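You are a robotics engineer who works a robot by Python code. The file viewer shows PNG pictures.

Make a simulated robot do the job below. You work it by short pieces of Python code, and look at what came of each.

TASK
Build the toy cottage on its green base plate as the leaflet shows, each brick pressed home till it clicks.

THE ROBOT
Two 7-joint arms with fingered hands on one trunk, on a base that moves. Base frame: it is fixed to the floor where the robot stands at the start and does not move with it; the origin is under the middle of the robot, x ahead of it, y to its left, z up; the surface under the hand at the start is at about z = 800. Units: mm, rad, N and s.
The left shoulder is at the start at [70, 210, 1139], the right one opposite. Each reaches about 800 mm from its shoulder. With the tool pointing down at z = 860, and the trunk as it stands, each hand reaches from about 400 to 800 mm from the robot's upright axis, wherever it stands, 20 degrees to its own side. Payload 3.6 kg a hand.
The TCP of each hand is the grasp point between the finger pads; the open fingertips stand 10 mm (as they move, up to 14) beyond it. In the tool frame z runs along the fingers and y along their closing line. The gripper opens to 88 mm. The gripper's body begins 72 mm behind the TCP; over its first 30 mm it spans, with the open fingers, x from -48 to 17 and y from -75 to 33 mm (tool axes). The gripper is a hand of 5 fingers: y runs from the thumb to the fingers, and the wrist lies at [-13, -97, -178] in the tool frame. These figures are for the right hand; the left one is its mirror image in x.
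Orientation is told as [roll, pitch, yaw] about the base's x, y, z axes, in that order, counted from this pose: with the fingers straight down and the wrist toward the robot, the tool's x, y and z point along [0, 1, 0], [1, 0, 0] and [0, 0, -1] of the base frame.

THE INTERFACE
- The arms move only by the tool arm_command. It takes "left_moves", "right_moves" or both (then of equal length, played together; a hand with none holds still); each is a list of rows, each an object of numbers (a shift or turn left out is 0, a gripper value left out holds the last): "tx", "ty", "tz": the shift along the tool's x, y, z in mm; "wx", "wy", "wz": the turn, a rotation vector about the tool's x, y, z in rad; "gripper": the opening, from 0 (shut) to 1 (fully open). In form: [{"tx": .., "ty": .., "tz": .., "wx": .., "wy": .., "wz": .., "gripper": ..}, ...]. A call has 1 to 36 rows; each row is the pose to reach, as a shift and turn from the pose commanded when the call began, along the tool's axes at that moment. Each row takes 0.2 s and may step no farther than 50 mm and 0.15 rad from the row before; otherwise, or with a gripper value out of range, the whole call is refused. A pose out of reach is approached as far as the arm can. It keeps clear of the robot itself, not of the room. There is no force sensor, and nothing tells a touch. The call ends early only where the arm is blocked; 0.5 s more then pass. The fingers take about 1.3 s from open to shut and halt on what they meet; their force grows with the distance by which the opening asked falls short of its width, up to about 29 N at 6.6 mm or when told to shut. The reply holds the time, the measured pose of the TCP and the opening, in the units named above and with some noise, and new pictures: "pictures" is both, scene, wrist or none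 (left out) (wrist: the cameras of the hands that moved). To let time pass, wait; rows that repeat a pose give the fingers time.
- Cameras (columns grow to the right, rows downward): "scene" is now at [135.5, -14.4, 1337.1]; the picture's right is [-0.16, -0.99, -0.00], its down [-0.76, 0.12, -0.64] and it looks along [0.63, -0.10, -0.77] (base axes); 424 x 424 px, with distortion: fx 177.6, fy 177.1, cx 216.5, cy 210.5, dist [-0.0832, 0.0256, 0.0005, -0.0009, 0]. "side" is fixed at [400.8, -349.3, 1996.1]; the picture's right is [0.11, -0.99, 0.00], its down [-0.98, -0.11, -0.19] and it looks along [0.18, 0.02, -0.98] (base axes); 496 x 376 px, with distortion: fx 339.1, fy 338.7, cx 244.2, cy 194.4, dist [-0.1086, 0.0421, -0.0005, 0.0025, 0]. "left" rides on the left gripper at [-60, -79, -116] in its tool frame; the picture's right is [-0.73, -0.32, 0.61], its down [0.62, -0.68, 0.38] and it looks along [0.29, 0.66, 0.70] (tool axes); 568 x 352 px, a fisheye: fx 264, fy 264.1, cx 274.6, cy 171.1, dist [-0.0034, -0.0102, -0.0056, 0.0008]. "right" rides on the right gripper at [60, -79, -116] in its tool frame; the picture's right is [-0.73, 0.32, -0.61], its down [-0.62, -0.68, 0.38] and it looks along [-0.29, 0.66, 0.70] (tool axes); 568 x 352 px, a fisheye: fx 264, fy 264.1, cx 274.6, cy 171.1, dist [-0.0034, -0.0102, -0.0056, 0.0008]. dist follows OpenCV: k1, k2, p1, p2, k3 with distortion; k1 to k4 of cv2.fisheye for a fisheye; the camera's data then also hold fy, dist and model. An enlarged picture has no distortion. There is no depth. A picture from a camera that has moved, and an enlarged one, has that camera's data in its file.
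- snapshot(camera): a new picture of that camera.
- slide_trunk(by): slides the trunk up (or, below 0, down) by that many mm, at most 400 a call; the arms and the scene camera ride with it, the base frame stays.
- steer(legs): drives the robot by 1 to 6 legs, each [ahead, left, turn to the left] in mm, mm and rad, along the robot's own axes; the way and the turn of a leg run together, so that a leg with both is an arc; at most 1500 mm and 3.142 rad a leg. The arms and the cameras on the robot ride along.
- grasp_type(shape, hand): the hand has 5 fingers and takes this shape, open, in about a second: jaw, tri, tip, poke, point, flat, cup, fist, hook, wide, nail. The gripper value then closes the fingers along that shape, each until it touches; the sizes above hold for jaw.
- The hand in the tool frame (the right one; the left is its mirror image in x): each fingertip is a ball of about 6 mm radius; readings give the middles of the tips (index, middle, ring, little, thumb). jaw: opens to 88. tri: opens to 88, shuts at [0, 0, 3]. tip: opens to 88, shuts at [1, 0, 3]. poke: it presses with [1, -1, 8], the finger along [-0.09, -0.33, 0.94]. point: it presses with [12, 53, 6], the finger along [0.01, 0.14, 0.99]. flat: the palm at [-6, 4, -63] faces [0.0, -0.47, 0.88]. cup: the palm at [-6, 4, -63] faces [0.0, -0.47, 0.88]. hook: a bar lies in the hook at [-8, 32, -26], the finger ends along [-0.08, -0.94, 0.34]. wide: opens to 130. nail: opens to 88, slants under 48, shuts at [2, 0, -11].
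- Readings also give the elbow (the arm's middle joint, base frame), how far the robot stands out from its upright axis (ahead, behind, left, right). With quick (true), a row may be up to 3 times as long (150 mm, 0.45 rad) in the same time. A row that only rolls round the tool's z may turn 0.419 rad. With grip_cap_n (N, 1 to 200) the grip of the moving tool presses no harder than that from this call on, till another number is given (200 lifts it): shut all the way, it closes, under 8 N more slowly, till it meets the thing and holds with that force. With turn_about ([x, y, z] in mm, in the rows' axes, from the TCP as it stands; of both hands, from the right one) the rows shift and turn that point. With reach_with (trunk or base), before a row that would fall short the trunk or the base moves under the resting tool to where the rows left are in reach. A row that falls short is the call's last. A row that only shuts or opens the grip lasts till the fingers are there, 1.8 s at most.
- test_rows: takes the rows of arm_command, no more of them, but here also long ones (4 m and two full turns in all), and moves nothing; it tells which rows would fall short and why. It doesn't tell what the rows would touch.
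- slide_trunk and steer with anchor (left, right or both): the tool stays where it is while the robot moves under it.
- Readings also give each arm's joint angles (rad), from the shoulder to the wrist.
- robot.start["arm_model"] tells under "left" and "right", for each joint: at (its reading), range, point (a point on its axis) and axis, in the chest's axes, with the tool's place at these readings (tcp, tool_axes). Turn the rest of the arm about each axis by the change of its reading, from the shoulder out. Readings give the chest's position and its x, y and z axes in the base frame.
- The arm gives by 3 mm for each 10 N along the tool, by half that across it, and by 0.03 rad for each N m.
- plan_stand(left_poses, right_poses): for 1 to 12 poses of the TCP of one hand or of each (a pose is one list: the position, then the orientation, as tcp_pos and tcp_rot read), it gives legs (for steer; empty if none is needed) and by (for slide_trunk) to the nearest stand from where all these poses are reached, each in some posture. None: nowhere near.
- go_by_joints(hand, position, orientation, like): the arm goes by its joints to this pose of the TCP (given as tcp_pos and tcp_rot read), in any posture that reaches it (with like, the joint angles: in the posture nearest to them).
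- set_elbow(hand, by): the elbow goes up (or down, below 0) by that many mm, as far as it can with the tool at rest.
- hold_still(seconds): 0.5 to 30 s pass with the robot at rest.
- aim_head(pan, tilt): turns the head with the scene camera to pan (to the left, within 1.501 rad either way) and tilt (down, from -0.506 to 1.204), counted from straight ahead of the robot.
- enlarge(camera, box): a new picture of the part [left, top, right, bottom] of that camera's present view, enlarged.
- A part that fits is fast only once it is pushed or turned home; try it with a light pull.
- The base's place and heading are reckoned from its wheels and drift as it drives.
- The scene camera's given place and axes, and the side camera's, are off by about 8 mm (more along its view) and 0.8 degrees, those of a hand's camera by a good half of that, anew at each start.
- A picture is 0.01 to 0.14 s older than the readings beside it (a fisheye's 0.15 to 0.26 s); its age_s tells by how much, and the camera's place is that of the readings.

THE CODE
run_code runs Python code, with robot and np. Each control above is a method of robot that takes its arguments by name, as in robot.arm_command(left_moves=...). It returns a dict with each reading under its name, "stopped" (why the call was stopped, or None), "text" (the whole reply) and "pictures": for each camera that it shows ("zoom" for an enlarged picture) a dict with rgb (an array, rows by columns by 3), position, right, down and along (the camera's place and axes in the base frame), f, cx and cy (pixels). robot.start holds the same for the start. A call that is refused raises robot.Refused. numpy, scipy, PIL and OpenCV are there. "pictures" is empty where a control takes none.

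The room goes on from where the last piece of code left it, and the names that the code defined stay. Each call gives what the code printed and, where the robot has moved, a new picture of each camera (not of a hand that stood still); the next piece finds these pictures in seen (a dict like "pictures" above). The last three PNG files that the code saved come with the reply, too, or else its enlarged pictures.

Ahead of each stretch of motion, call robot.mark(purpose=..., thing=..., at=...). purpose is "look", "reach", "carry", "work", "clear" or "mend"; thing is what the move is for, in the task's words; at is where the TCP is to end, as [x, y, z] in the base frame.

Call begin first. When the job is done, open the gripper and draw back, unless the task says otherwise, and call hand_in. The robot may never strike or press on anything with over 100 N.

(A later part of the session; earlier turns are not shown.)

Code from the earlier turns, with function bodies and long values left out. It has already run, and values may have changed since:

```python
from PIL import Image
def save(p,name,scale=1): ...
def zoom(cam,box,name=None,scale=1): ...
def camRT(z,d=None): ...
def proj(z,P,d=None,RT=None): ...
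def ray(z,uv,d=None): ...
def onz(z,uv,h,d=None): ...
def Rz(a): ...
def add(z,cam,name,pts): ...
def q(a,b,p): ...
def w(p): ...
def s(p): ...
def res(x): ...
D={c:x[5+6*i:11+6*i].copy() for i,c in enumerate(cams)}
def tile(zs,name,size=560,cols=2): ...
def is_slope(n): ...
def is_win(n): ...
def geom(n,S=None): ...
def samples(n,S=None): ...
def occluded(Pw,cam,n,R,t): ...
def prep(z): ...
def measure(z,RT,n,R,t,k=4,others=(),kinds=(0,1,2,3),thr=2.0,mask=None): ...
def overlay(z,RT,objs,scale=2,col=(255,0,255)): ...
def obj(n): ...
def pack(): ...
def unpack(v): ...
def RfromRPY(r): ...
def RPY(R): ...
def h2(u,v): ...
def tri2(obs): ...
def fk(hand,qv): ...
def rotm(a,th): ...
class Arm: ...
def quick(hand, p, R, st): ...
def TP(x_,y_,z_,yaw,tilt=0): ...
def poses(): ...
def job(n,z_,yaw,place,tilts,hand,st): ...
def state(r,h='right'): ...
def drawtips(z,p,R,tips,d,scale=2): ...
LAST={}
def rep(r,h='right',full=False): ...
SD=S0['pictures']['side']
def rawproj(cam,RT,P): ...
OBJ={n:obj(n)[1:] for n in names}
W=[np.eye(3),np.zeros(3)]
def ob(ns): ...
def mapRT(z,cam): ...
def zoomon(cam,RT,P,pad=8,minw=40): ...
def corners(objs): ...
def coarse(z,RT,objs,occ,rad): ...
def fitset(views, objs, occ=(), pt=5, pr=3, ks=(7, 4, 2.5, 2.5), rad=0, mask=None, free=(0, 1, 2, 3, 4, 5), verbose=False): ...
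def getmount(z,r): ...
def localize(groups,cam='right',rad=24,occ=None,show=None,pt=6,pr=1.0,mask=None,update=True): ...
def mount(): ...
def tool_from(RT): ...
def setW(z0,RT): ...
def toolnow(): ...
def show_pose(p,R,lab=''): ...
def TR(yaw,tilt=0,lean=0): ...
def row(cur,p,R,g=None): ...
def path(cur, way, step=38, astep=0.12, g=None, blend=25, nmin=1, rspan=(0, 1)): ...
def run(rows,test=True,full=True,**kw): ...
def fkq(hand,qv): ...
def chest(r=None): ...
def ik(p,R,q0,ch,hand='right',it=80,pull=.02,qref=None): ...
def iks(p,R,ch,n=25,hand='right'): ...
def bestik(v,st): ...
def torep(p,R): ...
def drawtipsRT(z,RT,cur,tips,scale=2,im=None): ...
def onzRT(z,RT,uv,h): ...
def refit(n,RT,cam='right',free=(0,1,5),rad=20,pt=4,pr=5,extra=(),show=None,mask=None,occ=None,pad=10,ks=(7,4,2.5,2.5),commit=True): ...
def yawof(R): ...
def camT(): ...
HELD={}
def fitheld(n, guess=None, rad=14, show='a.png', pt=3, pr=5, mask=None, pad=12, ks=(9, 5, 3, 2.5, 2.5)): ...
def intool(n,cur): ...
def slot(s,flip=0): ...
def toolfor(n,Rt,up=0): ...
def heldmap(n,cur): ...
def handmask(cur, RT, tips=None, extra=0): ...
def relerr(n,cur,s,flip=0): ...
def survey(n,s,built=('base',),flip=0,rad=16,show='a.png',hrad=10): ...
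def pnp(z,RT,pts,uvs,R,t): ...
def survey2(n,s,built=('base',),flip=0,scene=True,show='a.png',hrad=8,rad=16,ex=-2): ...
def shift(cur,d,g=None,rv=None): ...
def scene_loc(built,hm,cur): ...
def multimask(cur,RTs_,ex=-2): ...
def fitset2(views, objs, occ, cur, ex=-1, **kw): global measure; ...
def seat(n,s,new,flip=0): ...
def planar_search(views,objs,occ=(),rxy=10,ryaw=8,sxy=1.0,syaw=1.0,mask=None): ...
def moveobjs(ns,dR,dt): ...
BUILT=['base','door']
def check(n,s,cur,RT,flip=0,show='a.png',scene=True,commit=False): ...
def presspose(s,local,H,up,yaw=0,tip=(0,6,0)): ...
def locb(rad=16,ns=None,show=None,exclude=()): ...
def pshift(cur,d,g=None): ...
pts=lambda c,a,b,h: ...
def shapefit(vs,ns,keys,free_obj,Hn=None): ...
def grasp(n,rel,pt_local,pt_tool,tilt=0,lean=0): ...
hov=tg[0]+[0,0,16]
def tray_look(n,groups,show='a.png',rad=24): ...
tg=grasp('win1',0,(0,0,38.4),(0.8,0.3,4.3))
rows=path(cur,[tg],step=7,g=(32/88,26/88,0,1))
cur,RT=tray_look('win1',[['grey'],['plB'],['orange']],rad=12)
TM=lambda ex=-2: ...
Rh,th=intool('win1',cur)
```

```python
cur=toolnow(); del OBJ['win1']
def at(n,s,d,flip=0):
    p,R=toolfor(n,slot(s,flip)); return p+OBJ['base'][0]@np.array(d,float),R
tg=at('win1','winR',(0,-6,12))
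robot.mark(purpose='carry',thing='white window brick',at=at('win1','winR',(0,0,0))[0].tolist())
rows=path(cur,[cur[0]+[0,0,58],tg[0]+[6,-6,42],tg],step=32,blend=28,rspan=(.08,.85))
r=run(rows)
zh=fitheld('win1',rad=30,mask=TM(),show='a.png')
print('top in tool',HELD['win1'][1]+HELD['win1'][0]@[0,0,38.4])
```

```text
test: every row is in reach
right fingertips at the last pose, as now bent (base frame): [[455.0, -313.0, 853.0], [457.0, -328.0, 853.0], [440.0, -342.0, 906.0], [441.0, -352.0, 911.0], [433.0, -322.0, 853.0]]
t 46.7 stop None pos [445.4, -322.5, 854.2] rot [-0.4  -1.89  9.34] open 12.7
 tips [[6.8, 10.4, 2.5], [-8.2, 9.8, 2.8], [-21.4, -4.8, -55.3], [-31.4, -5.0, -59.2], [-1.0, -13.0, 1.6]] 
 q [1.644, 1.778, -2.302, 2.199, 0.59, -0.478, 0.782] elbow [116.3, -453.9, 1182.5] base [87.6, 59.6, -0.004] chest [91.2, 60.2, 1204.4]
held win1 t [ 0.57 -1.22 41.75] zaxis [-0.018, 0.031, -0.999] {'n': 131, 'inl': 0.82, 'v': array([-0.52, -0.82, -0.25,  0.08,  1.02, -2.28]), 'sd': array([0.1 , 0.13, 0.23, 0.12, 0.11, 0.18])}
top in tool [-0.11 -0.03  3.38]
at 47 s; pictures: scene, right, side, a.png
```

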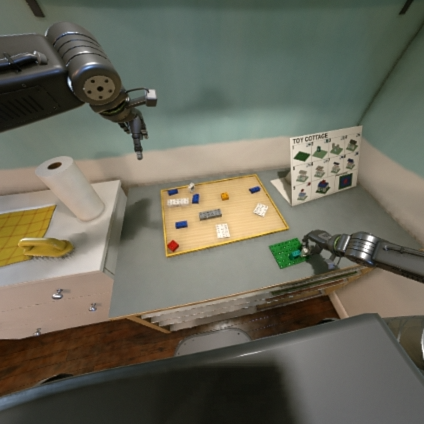

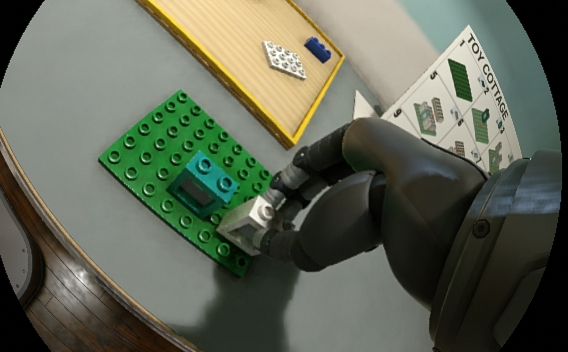

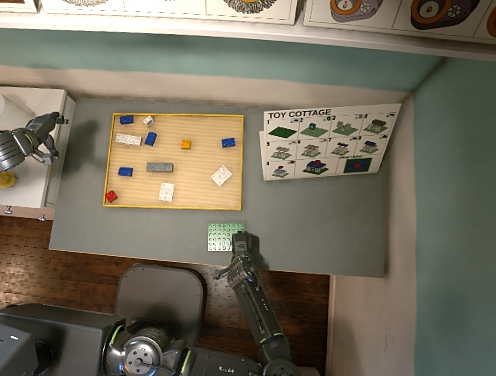

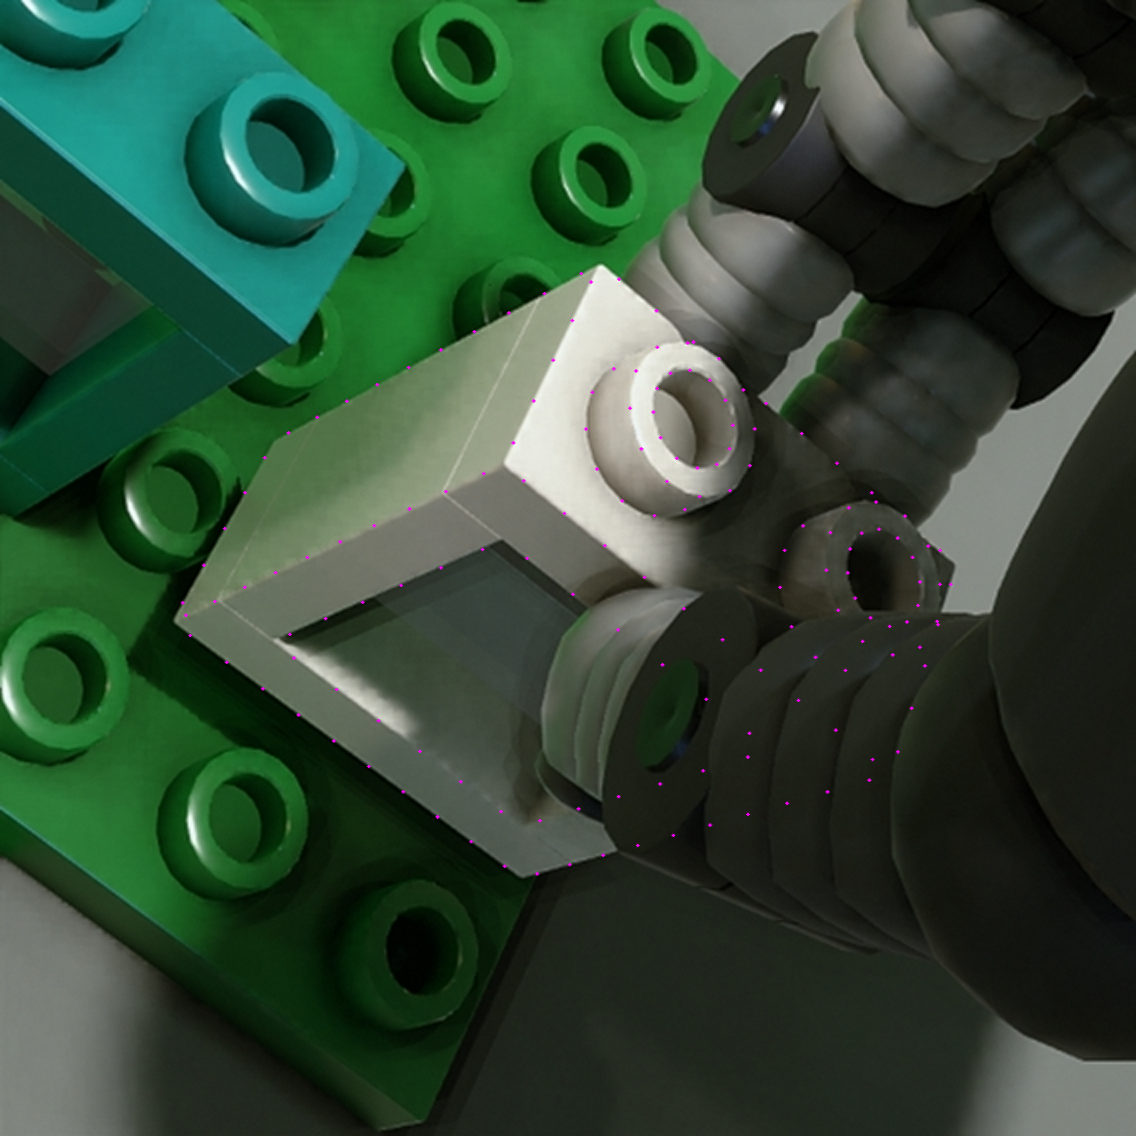

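```python
def srv(n,s,flip=0,scene=True,show='a.png',hrad=10,rad=18,ex=-2):
    z0=robot.snapshot(camera='right')['pictures']['right']; RT=mapRT(z0,'right'); cur=tool_from(RT)
    hm=[heldmap(n,cur)]; z=zoomon('right',RT,corners(ob(BUILT)),pad=6)
    c=slot(s)[1]; z2=zoomon('right',RT,np.vstack([corners(hm),c+np.array([[a,b,0] for a in(-26,26) for b in(-34,34)])]),pad=3)
    dR,dt,info=fitset([(z,RT),(z2,RT)],ob(BUILT),hm,5,1,rad=rad,mask=handmask(cur,RT)); print('loc',info['n'],info['inl'],info['v'])
    RT=(dR.T@RT[0],dR.T@(RT[1]-dt)); setW(z0,RT); cur=tool_from(RT); show_pose(*cur,'tool')
    hm=[heldmap(n,cur)]; zh=zoomon('right',RT,corners(hm),pad=12)
    dR,dt,info=fitset([(zh,RT)],hm,ob(BUILT),3,4,rad=hrad,mask=handmask(cur,RT,extra=ex),ks=(9,5,3,2.5)); hm=[(n,dR@hm[0][1],dR@hm[0][2]+dt)]; ims=[]
    if scene:
        RTs,zz,inf2=scene_loc(BUILT,hm,cur)
        dR,dt,info=fitset2([(zh,RT),(zz,RTs)],hm,ob(BUILT),cur,pt=2,pr=2,ks=(4,2.5,2.5)); hm=[(n,dR@hm[0][1],dR@hm[0][2]+dt)]; ims=[overlay(zz,RTs,ob(BUILT)+hm)]; print('scene',inf2['n'],inf2['inl'])
    HELD[n]=(cur[1].T@hm[0][1],cur[1].T@(hm[0][2]-cur[0])); print('held',HELD[n][1],HELD[n][0][:,2].round(3).tolist(),info['n'],info['inl'],info['sd'])
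    LAST['err']=relerr(n,cur,s,flip)
    if show: tile([overlay(z2,RT,ob(BUILT)+hm)]+(ims or [z2]),show,800)
    return cur,RT
cur,RT=srv('win1','winR',show=None)
rows=path(cur,[at('win1','winR',(0,-.3,6.5))],step=4,astep=.02)
r=run(rows,test=False,full=False)
cur,RT=srv('win1','winR')
```

```text
loc 1899 0.95 [ 1.4   2.29 -0.61 -0.09  0.11 -0.  ]
tool [ 446.8  -321.7   854.38] [-0.38 -1.97  9.45]
scene 2284 0.96
held [ 0.32 -0.76 42.78] [-0.02, 0.037, -0.999] 255 0.7 [0.07 0.05 0.12 0.1  0.1  0.15]
ERR vs slot winR xyz [ -2.31 -10.36   8.6 ] rot [0.79 0.15 2.2 ]
t 47.9 stop None pos [446.5, -311.2, 852.3] rot [-0.86 -2.01  7.33] open 12.7
loc 1765 0.96 [ 0.64 -0.19  1.24 -0.02 -0.26 -0.14]
tool [ 448.6  -310.42  854.66] [-0.75 -1.88  7.46]
scene 2344 0.93
held [ 0.26 -1.12 42.01] [-0.013, 0.032, -0.999] 233 0.86 [0.08 0.08 0.12 0.15 0.1  0.18]
ERR vs slot winR xyz [0.42 0.26 9.64] rot [ 0.01 -0.03  0.29]
at 48 s; pictures: scene, right, side, a.png
```

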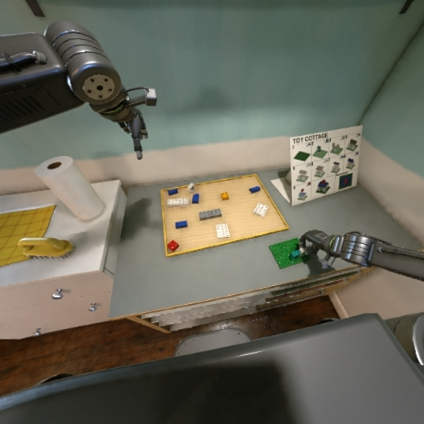

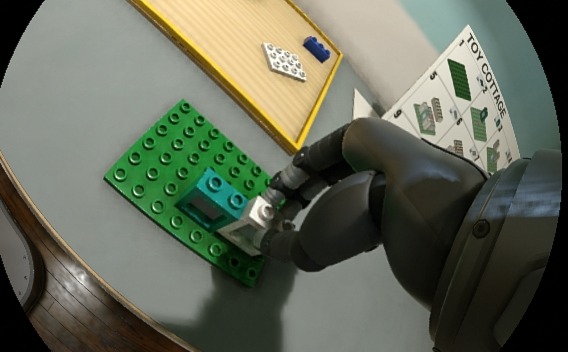

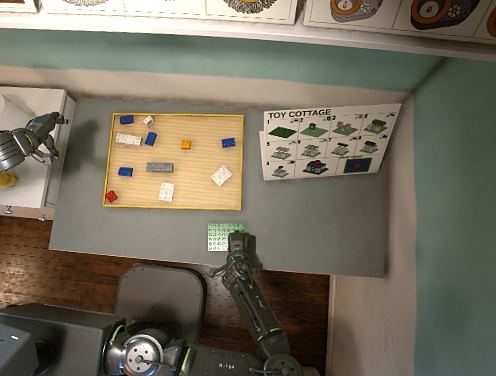

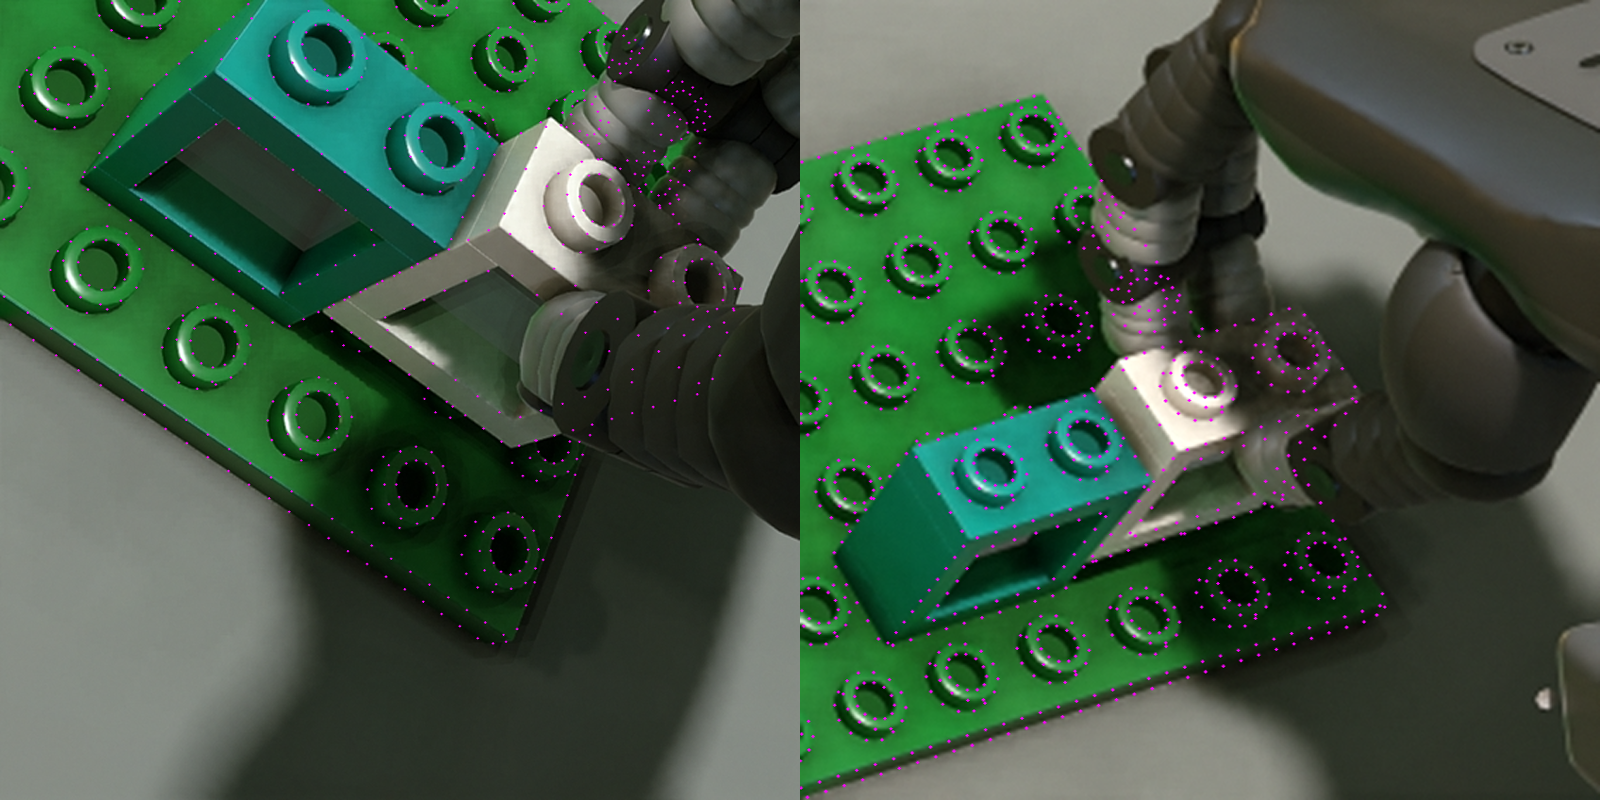

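```python
robot.mark(purpose='work',thing='white window brick',at=at('win1','winR',(0,0,0))[0].tolist())
r=run([pshift(cur,[-.4,-.3,-d]) for d in(2.5,5,7,9)],test=False,full=False)
cur,RT=srv('win1','winR')
```

```text
t 49.1 stop None pos [445.8, -309.4, 845.5] rot [-0.8  -2.18  7.39] open 12.6
loc 1628 0.94 [-1.46  0.66 -1.16 -0.08  0.23 -0.31]
tool [ 448.38 -310.49  846.92] [-0.7  -2.09  7.7 ]
scene 2318 0.93
held [-0.13 -1.32 40.85] [0.003, 0.03, -1.0] 238 0.87 [0.08 0.07 0.12 0.13 0.1  0.16]
ERR vs slot winR xyz [ 0.11 -0.12  3.06] rot [-0.86 -0.37  0.15]
at 49 s; pictures: scene, right, side, a.png
```

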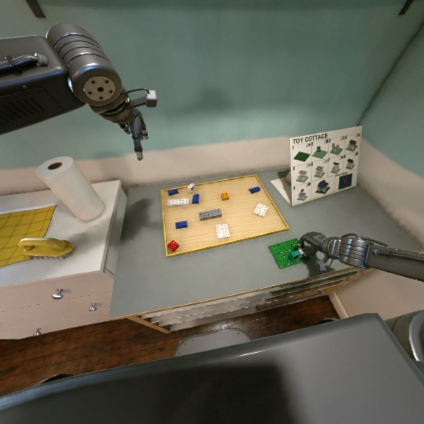

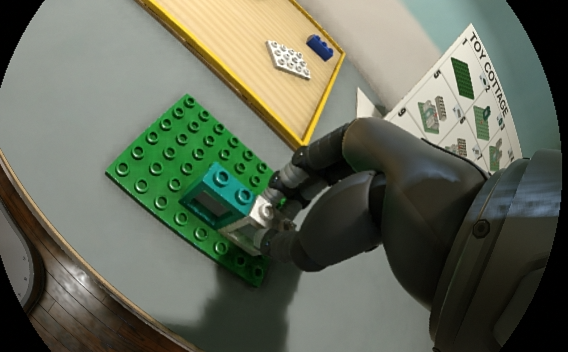

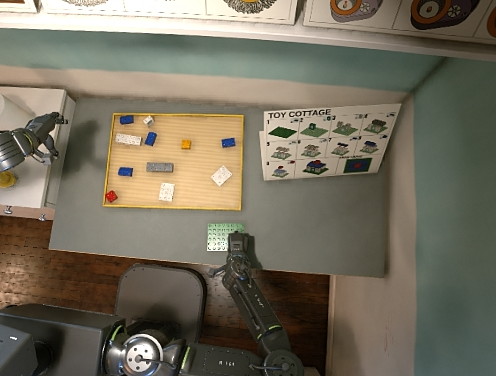

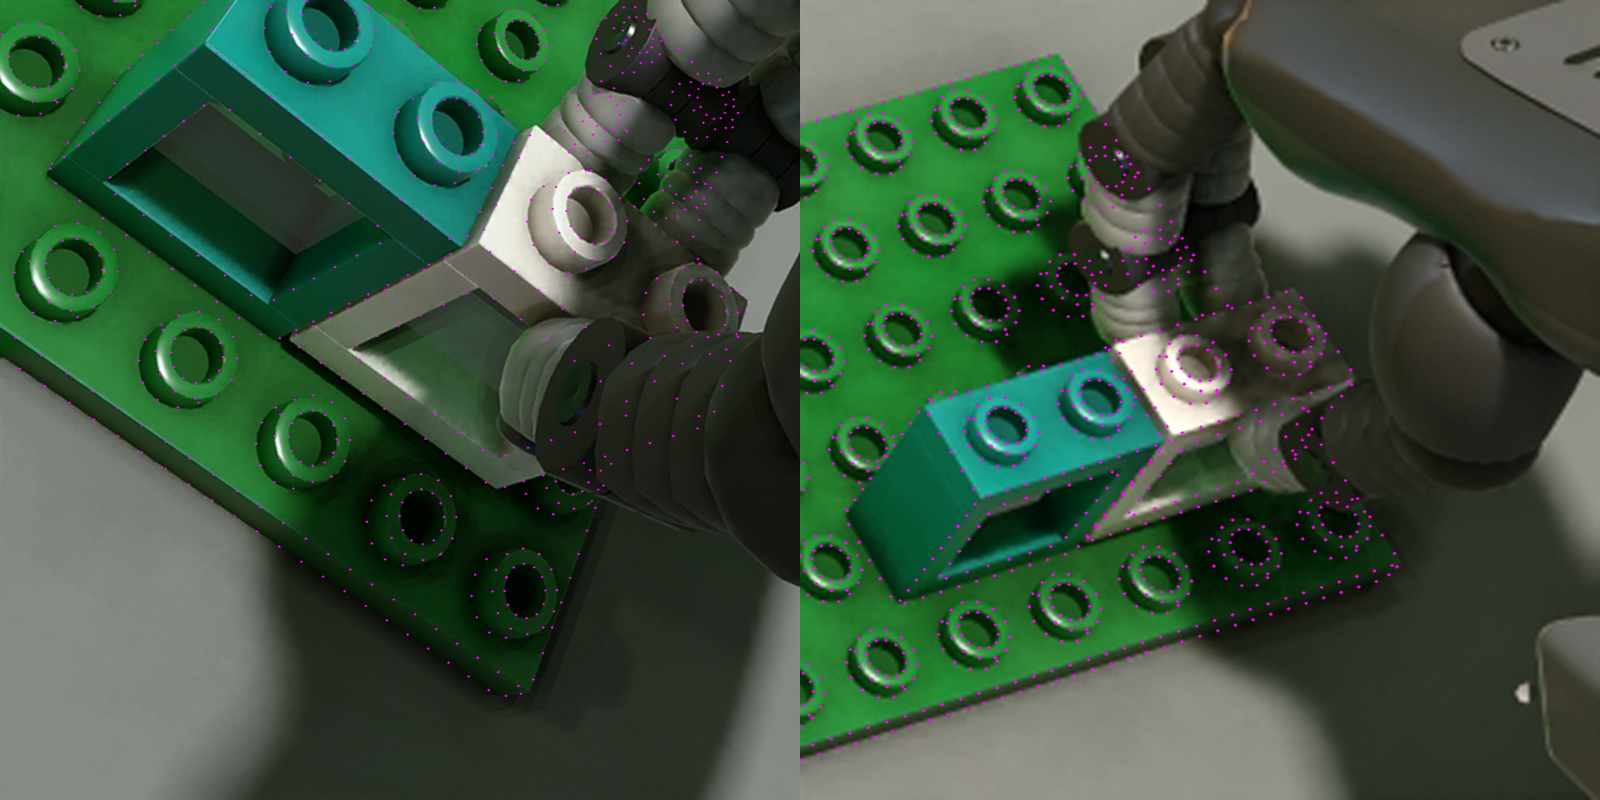

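```python
OBJ['win1']=heldmap('win1',cur)[1:]; BUILT.append('win1')
tg=presspose('winR',(0,0),38.4+4.2+3,12+5,tip=(0.5,1,0))
up=cur[0]+[0,0,1.5]
rows=[row(cur,up,cur[1],26/88),row(cur,up,cur[1],26/88),row(cur,up+[0,0,8],cur[1]),row(cur,tg[0]+[0,0,1],tg[1]),row(cur,tg[0]+[0,0,1],tg[1],0),row(cur,*tg,0)]
r=run(rows,test=False,grip_cap_n=200)
cur,RT=locb(exclude=['win1'])
def tipsrel(cur,s,H): 
    tips=np.array(LAST['r']['right_fingertips'])[[0,1,4]]; print('tips rel. top',((cur[0]+tips@cur[1].T-slot(s)[1]-[0,0,H])@OBJ['base'][0]).round(1).tolist())
tipsrel(cur,'winR',42.6)
new=check('win1','winR',cur,RT,commit=True)
```

```text
t 52.3 stop None pos [445.1, -310.8, 862.9] rot [-0.06 -0.06  6.88] open 0.0
 tips [[5.3, -3.6, -0.2], [-8.5, -10.3, -4.4], [-20.8, -6.2, -48.3], [-30.0, -7.8, -53.9], [-0.2, 14.8, -7.5]] 
 q [1.473, 1.738, -2.122, 2.248, 0.564, -0.559, 0.908] elbow [129.6, -455.1, 1190.7] base [87.6, 59.6, -0.004] chest [91.4, 60.3, 1205.4]
loc {'n': 1328, 'inl': 0.95, 'v': array([ 0.25,  0.77, -0.36, -0.01,  0.08,  0.04]), 'sd': array([0.04, 0.02, 0.08, 0.05, 0.05, 0.03])}
tool [ 447.85 -312.63  863.79] [-0.1  -0.02  7.27]
tips rel. top [[-4.5, 3.7, 18.4], [-11.1, -10.1, 22.6], [13.9, -1.7, 25.7]]
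 scene 2464 0.94
  {'n': 229, 'inl': 0.83, 'v': array([-0.19, -0.01, -0.35,  0.17, -0.4 ,  0.07]), 'sd': array([0.08, 0.07, 0.16, 0.13, 0.09, 0.14])}
SEAT win1 xyz [ 0.06 -0.06  2.71] rot [-0.74 -0.79  0.21]
at 52 s; pictures: scene, right, side, a.png
```

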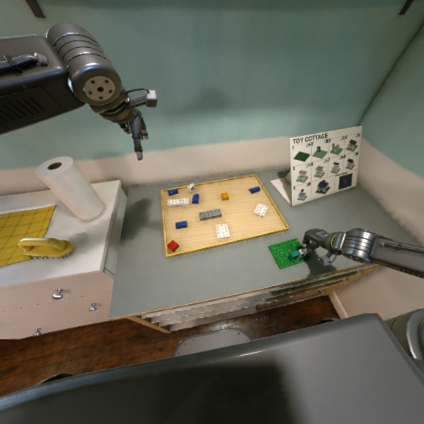

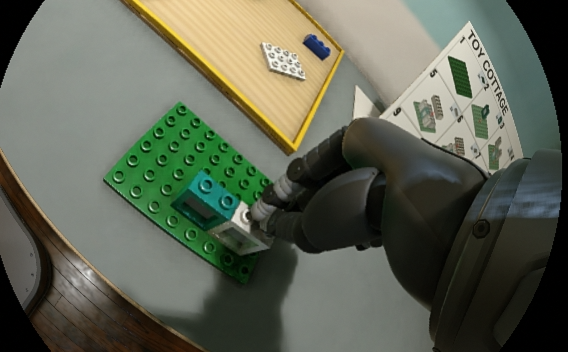

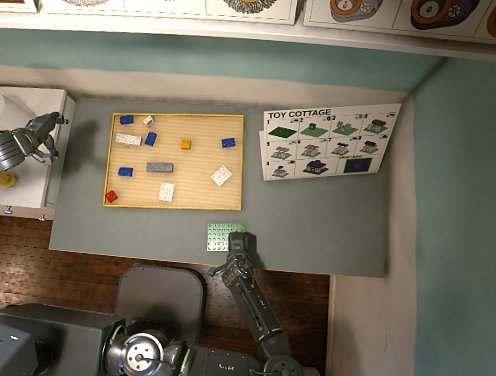

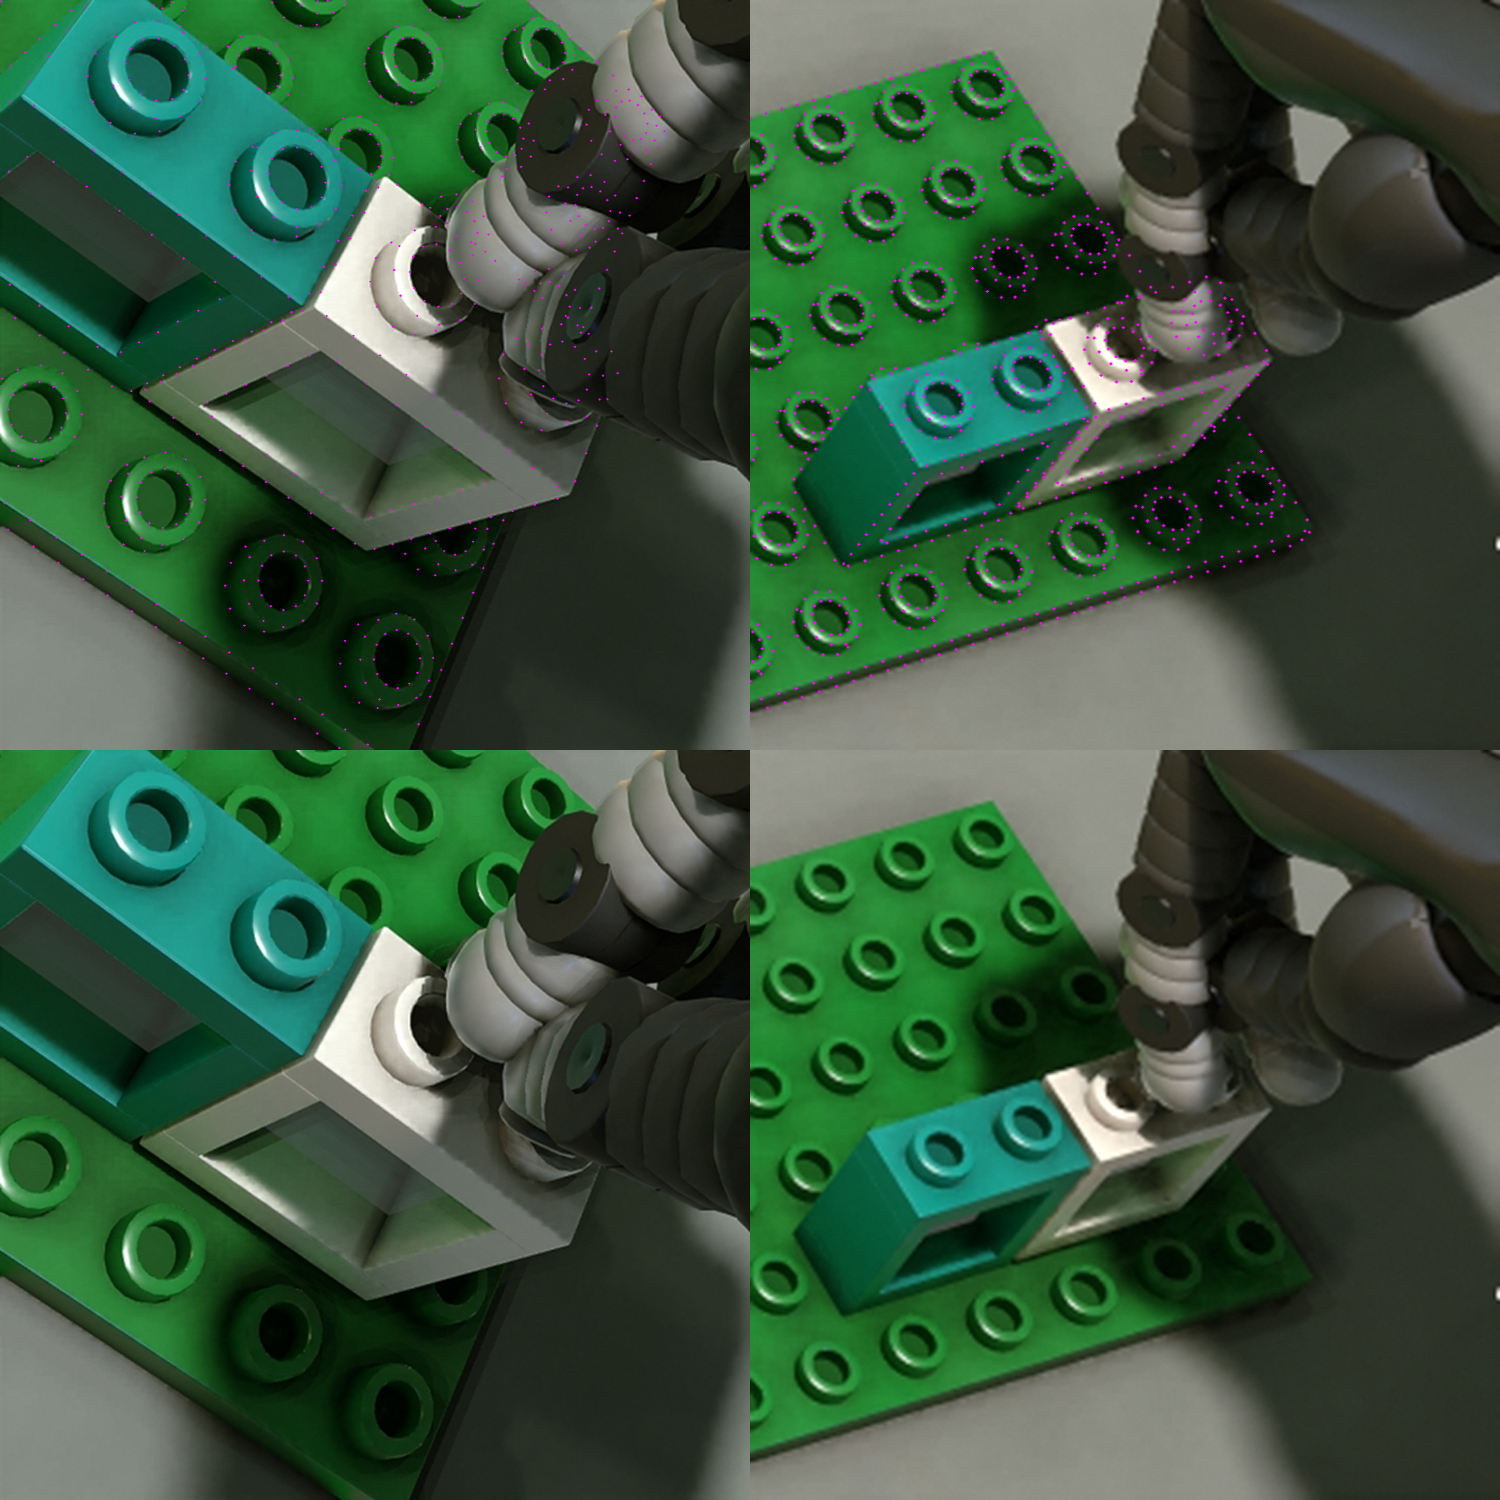

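```python
r=run([pshift(cur,[0,1.5,7],g=12/88)],test=False,full=False)
r=rep(robot.grasp_type(shape='poke',hand='right'),full=True)
cur,RT=locb(exclude=['win1']); tipsrel(cur,'winR',42.6)
tips=np.array(r['right_fingertips'])
zt=zoomon('right',RT,cur[0]+np.array([[20,20,10],[-20,-20,-35],[20,-20,10],[-20,20,-35]]))
RTs,zz,info=scene_loc(['base','door'],ob(['win1']),cur); zz=zoomon('scene',RTs,cur[0]+np.array([[20,20,10],[-20,-20,-35]]),minw=32)
tile([drawtipsRT(zt,RT,cur,tips[:1]),drawtipsRT(zz,RTs,cur,tips[:1])],'a.png',800)
```

```text
t 53.2 stop None pos [445.8, -310.8, 867.1] rot [-0.17 -0.06  6.88] open 4.6
t 54.9 stop None pos [445.8, -310.8, 867.2] rot [-0.06 -0.06  6.88] open 0.0
 tips [[2.5, 6.0, 4.3], [-8.2, -2.4, -37.2], [-21.3, -6.1, -43.4], [-33.0, -8.1, -47.2], [8.5, 1.2, -31.9]] 
 q [1.473, 1.747, -2.101, 2.262, 0.593, -0.574, 0.885] elbow [126.6, -454.1, 1193.4] base [87.6, 59.6, -0.004] chest [91.3, 60.3, 1205.4]
loc {'n': 1351, 'inl': 0.94, 'v': array([-0.32, -0.13,  0.93,  0.06,  0.11, -0.06]), 'sd': array([0.04, 0.02, 0.08, 0.05, 0.05, 0.03])}
tool [ 448.23 -311.4   869.62] [-0.13 -0.03  7.27]
tips rel. top [[5.7, 2.1, 19.7], [-2.7, -8.5, 61.2], [0.8, 8.2, 55.9]]
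at 55 s; pictures: scene, right, side, a.png
```

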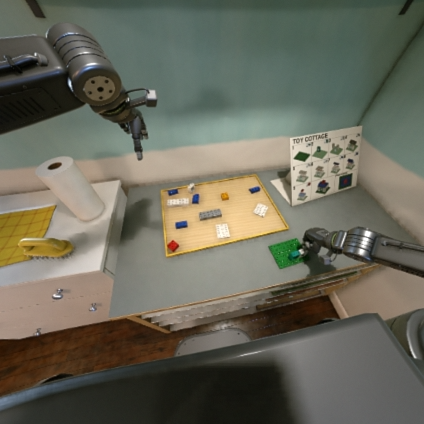

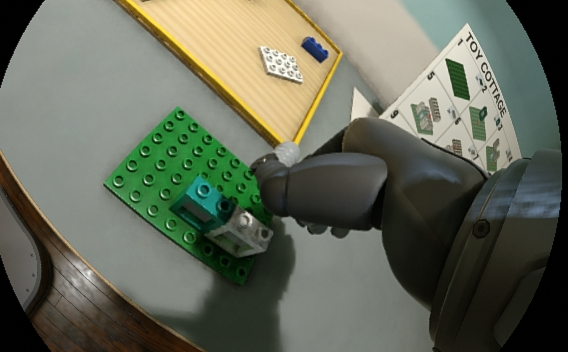

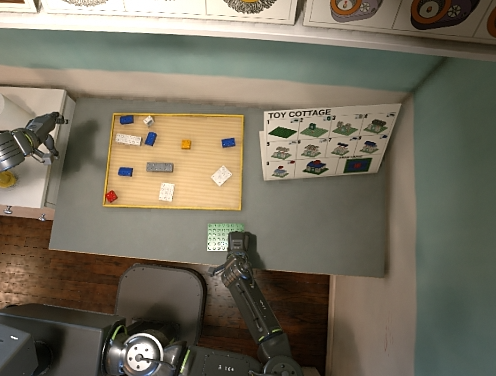

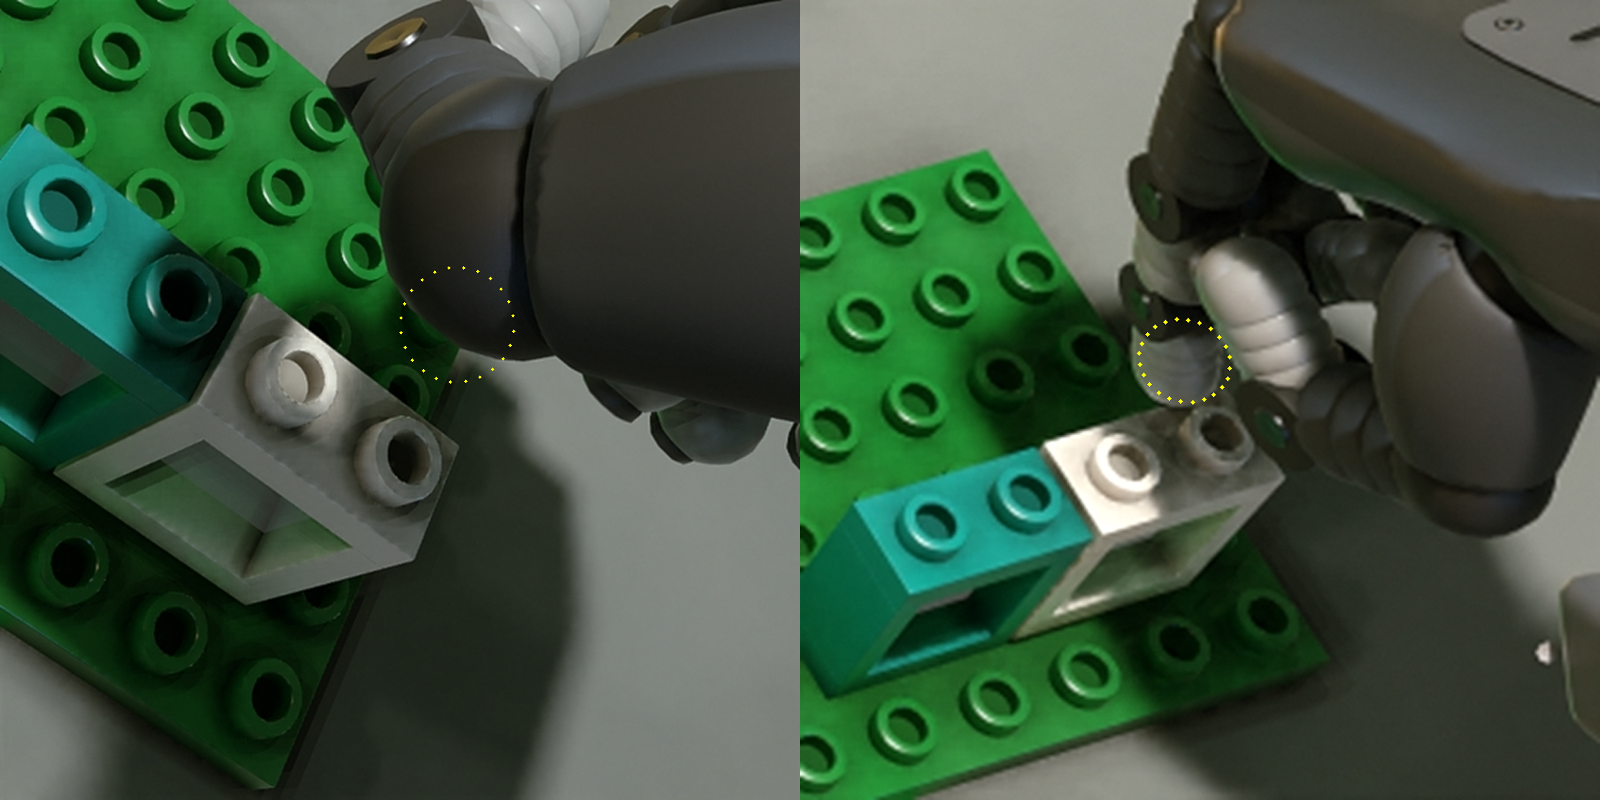

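```python
t=robot.test_rows(right_moves=[dict(tx=0)]); print(t['text'][:500]); print(cur[0],W[1]+W[0]@cur[0]-cur[0])
zz=zoomon('scene',RTs,cur[0]+np.array([[20,20,10],[-20,-20,-35]]),minw=32)
RTd=camRT(SD,D['side']); zsd=zoomon('side',RTd,cur[0]+np.array([[20,20,10],[-20,-20,-35]]),minw=50)
zt=zoomon('right',RT,cur[0]+np.array([[20,20,10],[-20,-20,-35],[20,-20,10],[-20,20,-35]]))
tile([drawtipsRT(zt,RT,cur,tips[[0,4]]),drawtipsRT(zz,RTs,cur,tips[[0,4]]),drawtipsRT(zsd,RTd,cur,tips[[0,4]])],'a.png',700)
```

```text
every row is in reach
right fingertips at the last pose, as now bent (base frame): [[450.0, -308.0, 866.0], [442.0, -319.0, 907.0], [441.0, -332.0, 914.0], [440.0, -344.0, 917.0], [444.0, -302.0, 902.0]]
[ 448.23 -311.4   869.62] [ 2.12  0.11 -0.31]
at 55 s; pictures: scene, side, a.png
```

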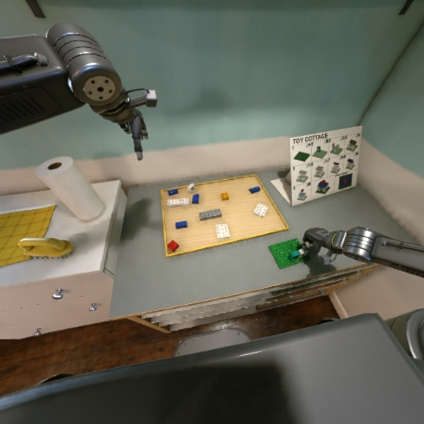

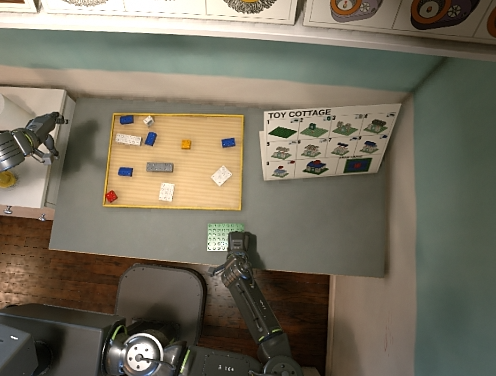

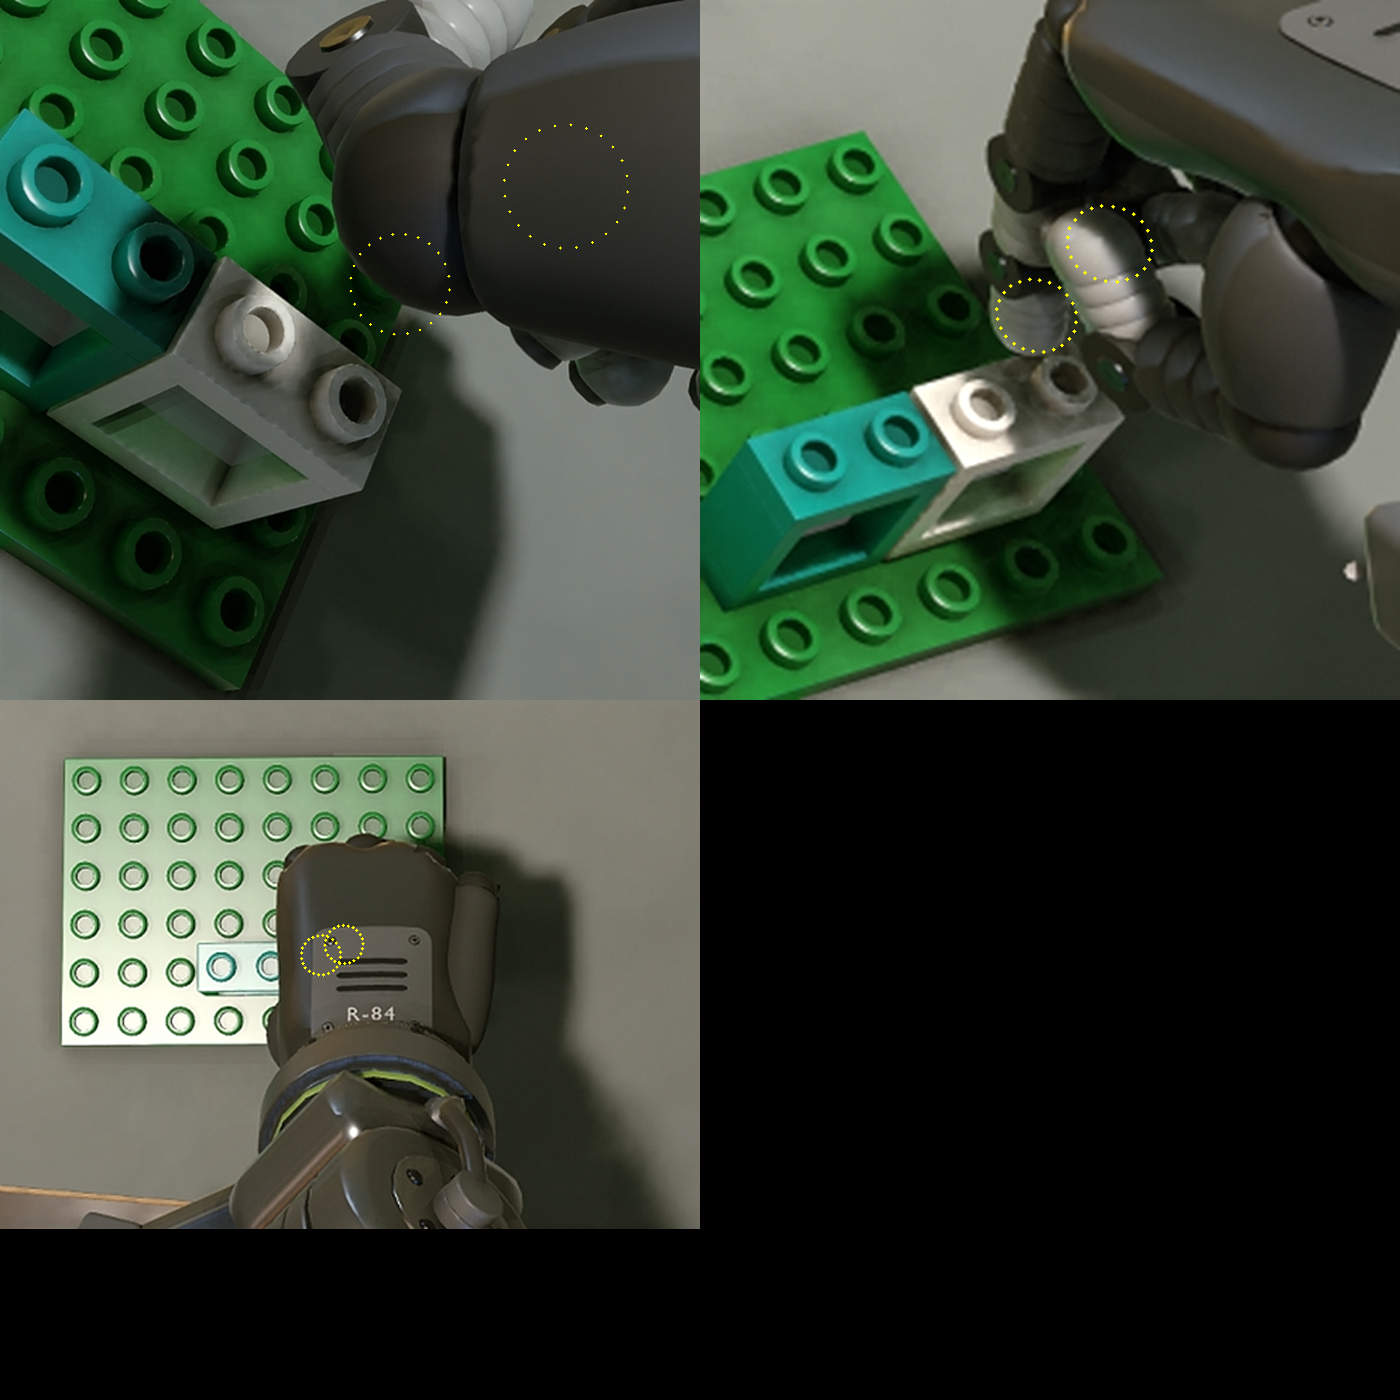

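```python
r=run([pshift(cur,[-3,-1,-2]),pshift(cur,[-5,-2,-4.5]),pshift(cur,[-5,-2,-4.5])],test=False,full=True)
cur,RT=locb(exclude=['win1']); tipsrel(cur,'winR',42.6)
tips=np.array(r['right_fingertips'])
zt=zoomon('right',RT,cur[0]+np.array([[20,20,10],[-20,-20,-35],[20,-20,10],[-20,20,-35]]))
RTs,zz,info=scene_loc(['base','door'],ob(['win1']),cur); zz=zoomon('scene',RTs,cur[0]+np.array([[20,20,10],[-20,-20,-35]]),minw=32)
tile([drawtipsRT(zt,RT,cur,tips[:1]),drawtipsRT(zz,RTs,cur,tips[:1])],'a.png',800)
```

```text
t 55.7 stop None pos [440.7, -312.9, 866.0] rot [-0.06 -0.11  6.88] open 0.0
 tips [[2.1, 1.4, 2.0], [-8.2, -2.7, -39.1], [-20.9, -5.0, -46.7], [-30.9, -6.6, -51.0], [5.2, -3.5, -35.4]] 
 q [1.464, 1.759, -2.112, 2.26, 0.574, -0.557, 0.888] elbow [121.9, -455.3, 1193.8] base [87.6, 59.6, -0.004] chest [91.2, 60.2, 1205.4]
loc {'n': 1347, 'inl': 0.96, 'v': array([-1.57, -0.54,  0.2 ,  0.04, -0.24, -0.03]), 'sd': array([0.04, 0.02, 0.08, 0.05, 0.05, 0.03])}
tool [ 444.37 -313.08  867.26] [-0.09 -0.05  7.26]
tips rel. top [[-3.0, 0.5, 19.7], [-7.1, -9.7, 60.8], [-7.9, 3.7, 57.1]]
at 56 s; pictures: scene, right, side, a.png
```

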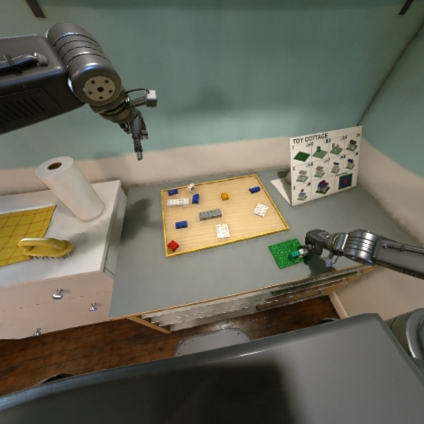

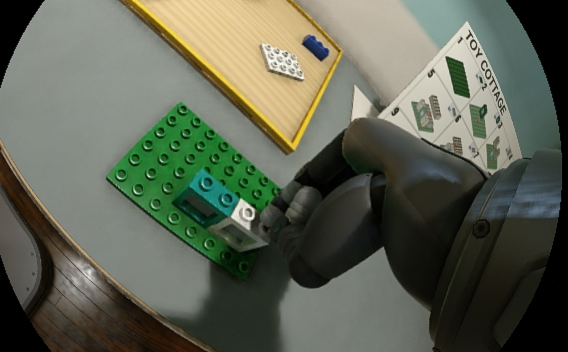

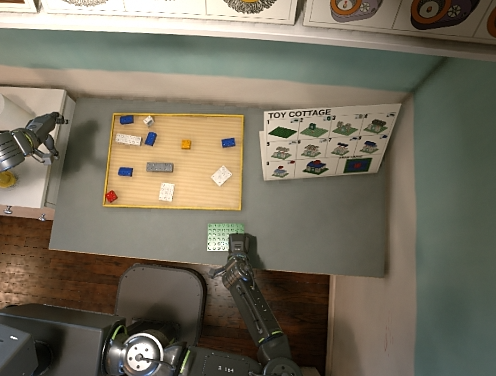

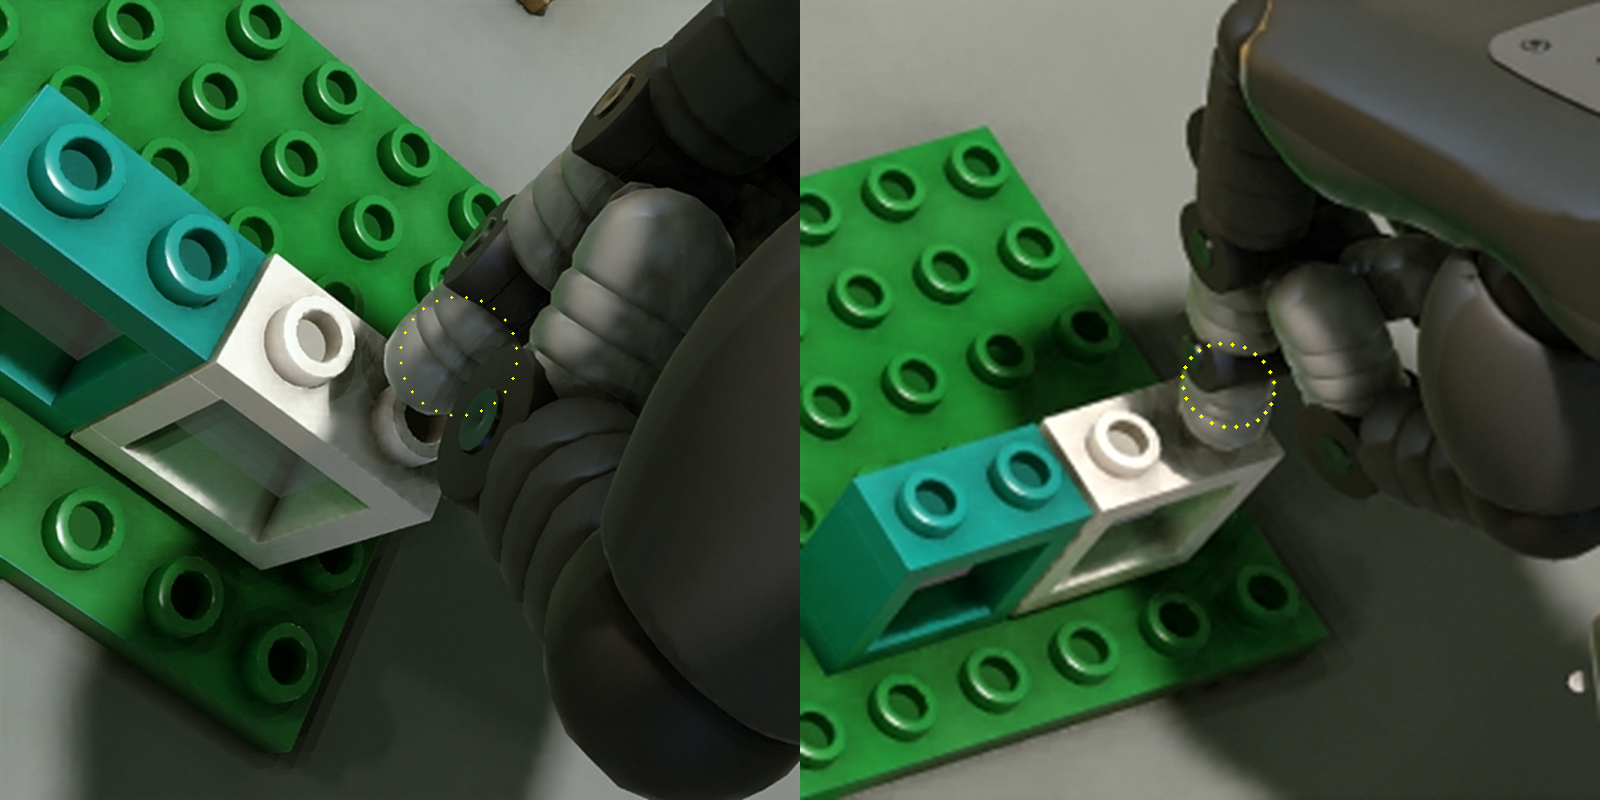

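```python
r=run([pshift(cur,[3,-.5,-3]),pshift(cur,[3.3,-.5,-7]),pshift(cur,[3.3,-.5,-11]),pshift(cur,[3.3,-.5,-15]),pshift(cur,[3.3,-.5,-19]),pshift(cur,[3.3,-.5,-19])],test=False,full=True)
z_before=cur[0][2]
cur,RT=locb(exclude=['win1']); tipsrel(cur,'winR',42.6); print('overdrive',19-(z_before-cur[0][2]))
OBJ['win1']=slot('winR'); new=check('win1','winR',cur,RT)
```

```text
t 57.4 stop None pos [443.4, -312.3, 852.3] rot [-0.06 -0.29  6.88] open 0.0
 tips [[3.3, -4.7, 0.3], [-8.2, -2.7, -39.1], [-20.9, -5.0, -46.7], [-30.9, -6.6, -51.0], [4.2, -3.3, -34.2]] 
 q [1.463, 1.716, -2.155, 2.22, 0.492, -0.525, 0.972] elbow [134.5, -457.9, 1190.0] base [87.6, 59.6, -0.004] chest [88.6, 60.4, 1205.2]
loc {'n': 1313, 'inl': 0.95, 'v': array([ 1.41,  1.  , -0.17,  0.06,  0.04,  0.25]), 'sd': array([0.04, 0.02, 0.07, 0.05, 0.05, 0.03])}
tool [ 445.9  -313.21  852.79] [-0.1  -0.29  7.12]
tips rel. top [[-7.6, 1.4, 6.9], [-5.8, -10.0, 46.3], [-6.3, 2.4, 41.4]]
overdrive 4.530747868790172
 scene 2518 0.93
  {'n': 201, 'inl': 0.88, 'v': array([ 0.08, -0.05,  0.07, -0.27, -0.35, -0.29]), 'sd': array([0.09, 0.07, 0.16, 0.12, 0.1 , 0.15])}
SEAT win1 xyz [ 0.18 -0.17  0.07] rot [-0.31 -0.31 -0.29]
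at 57 s; pictures: scene, right, side, a.png
```

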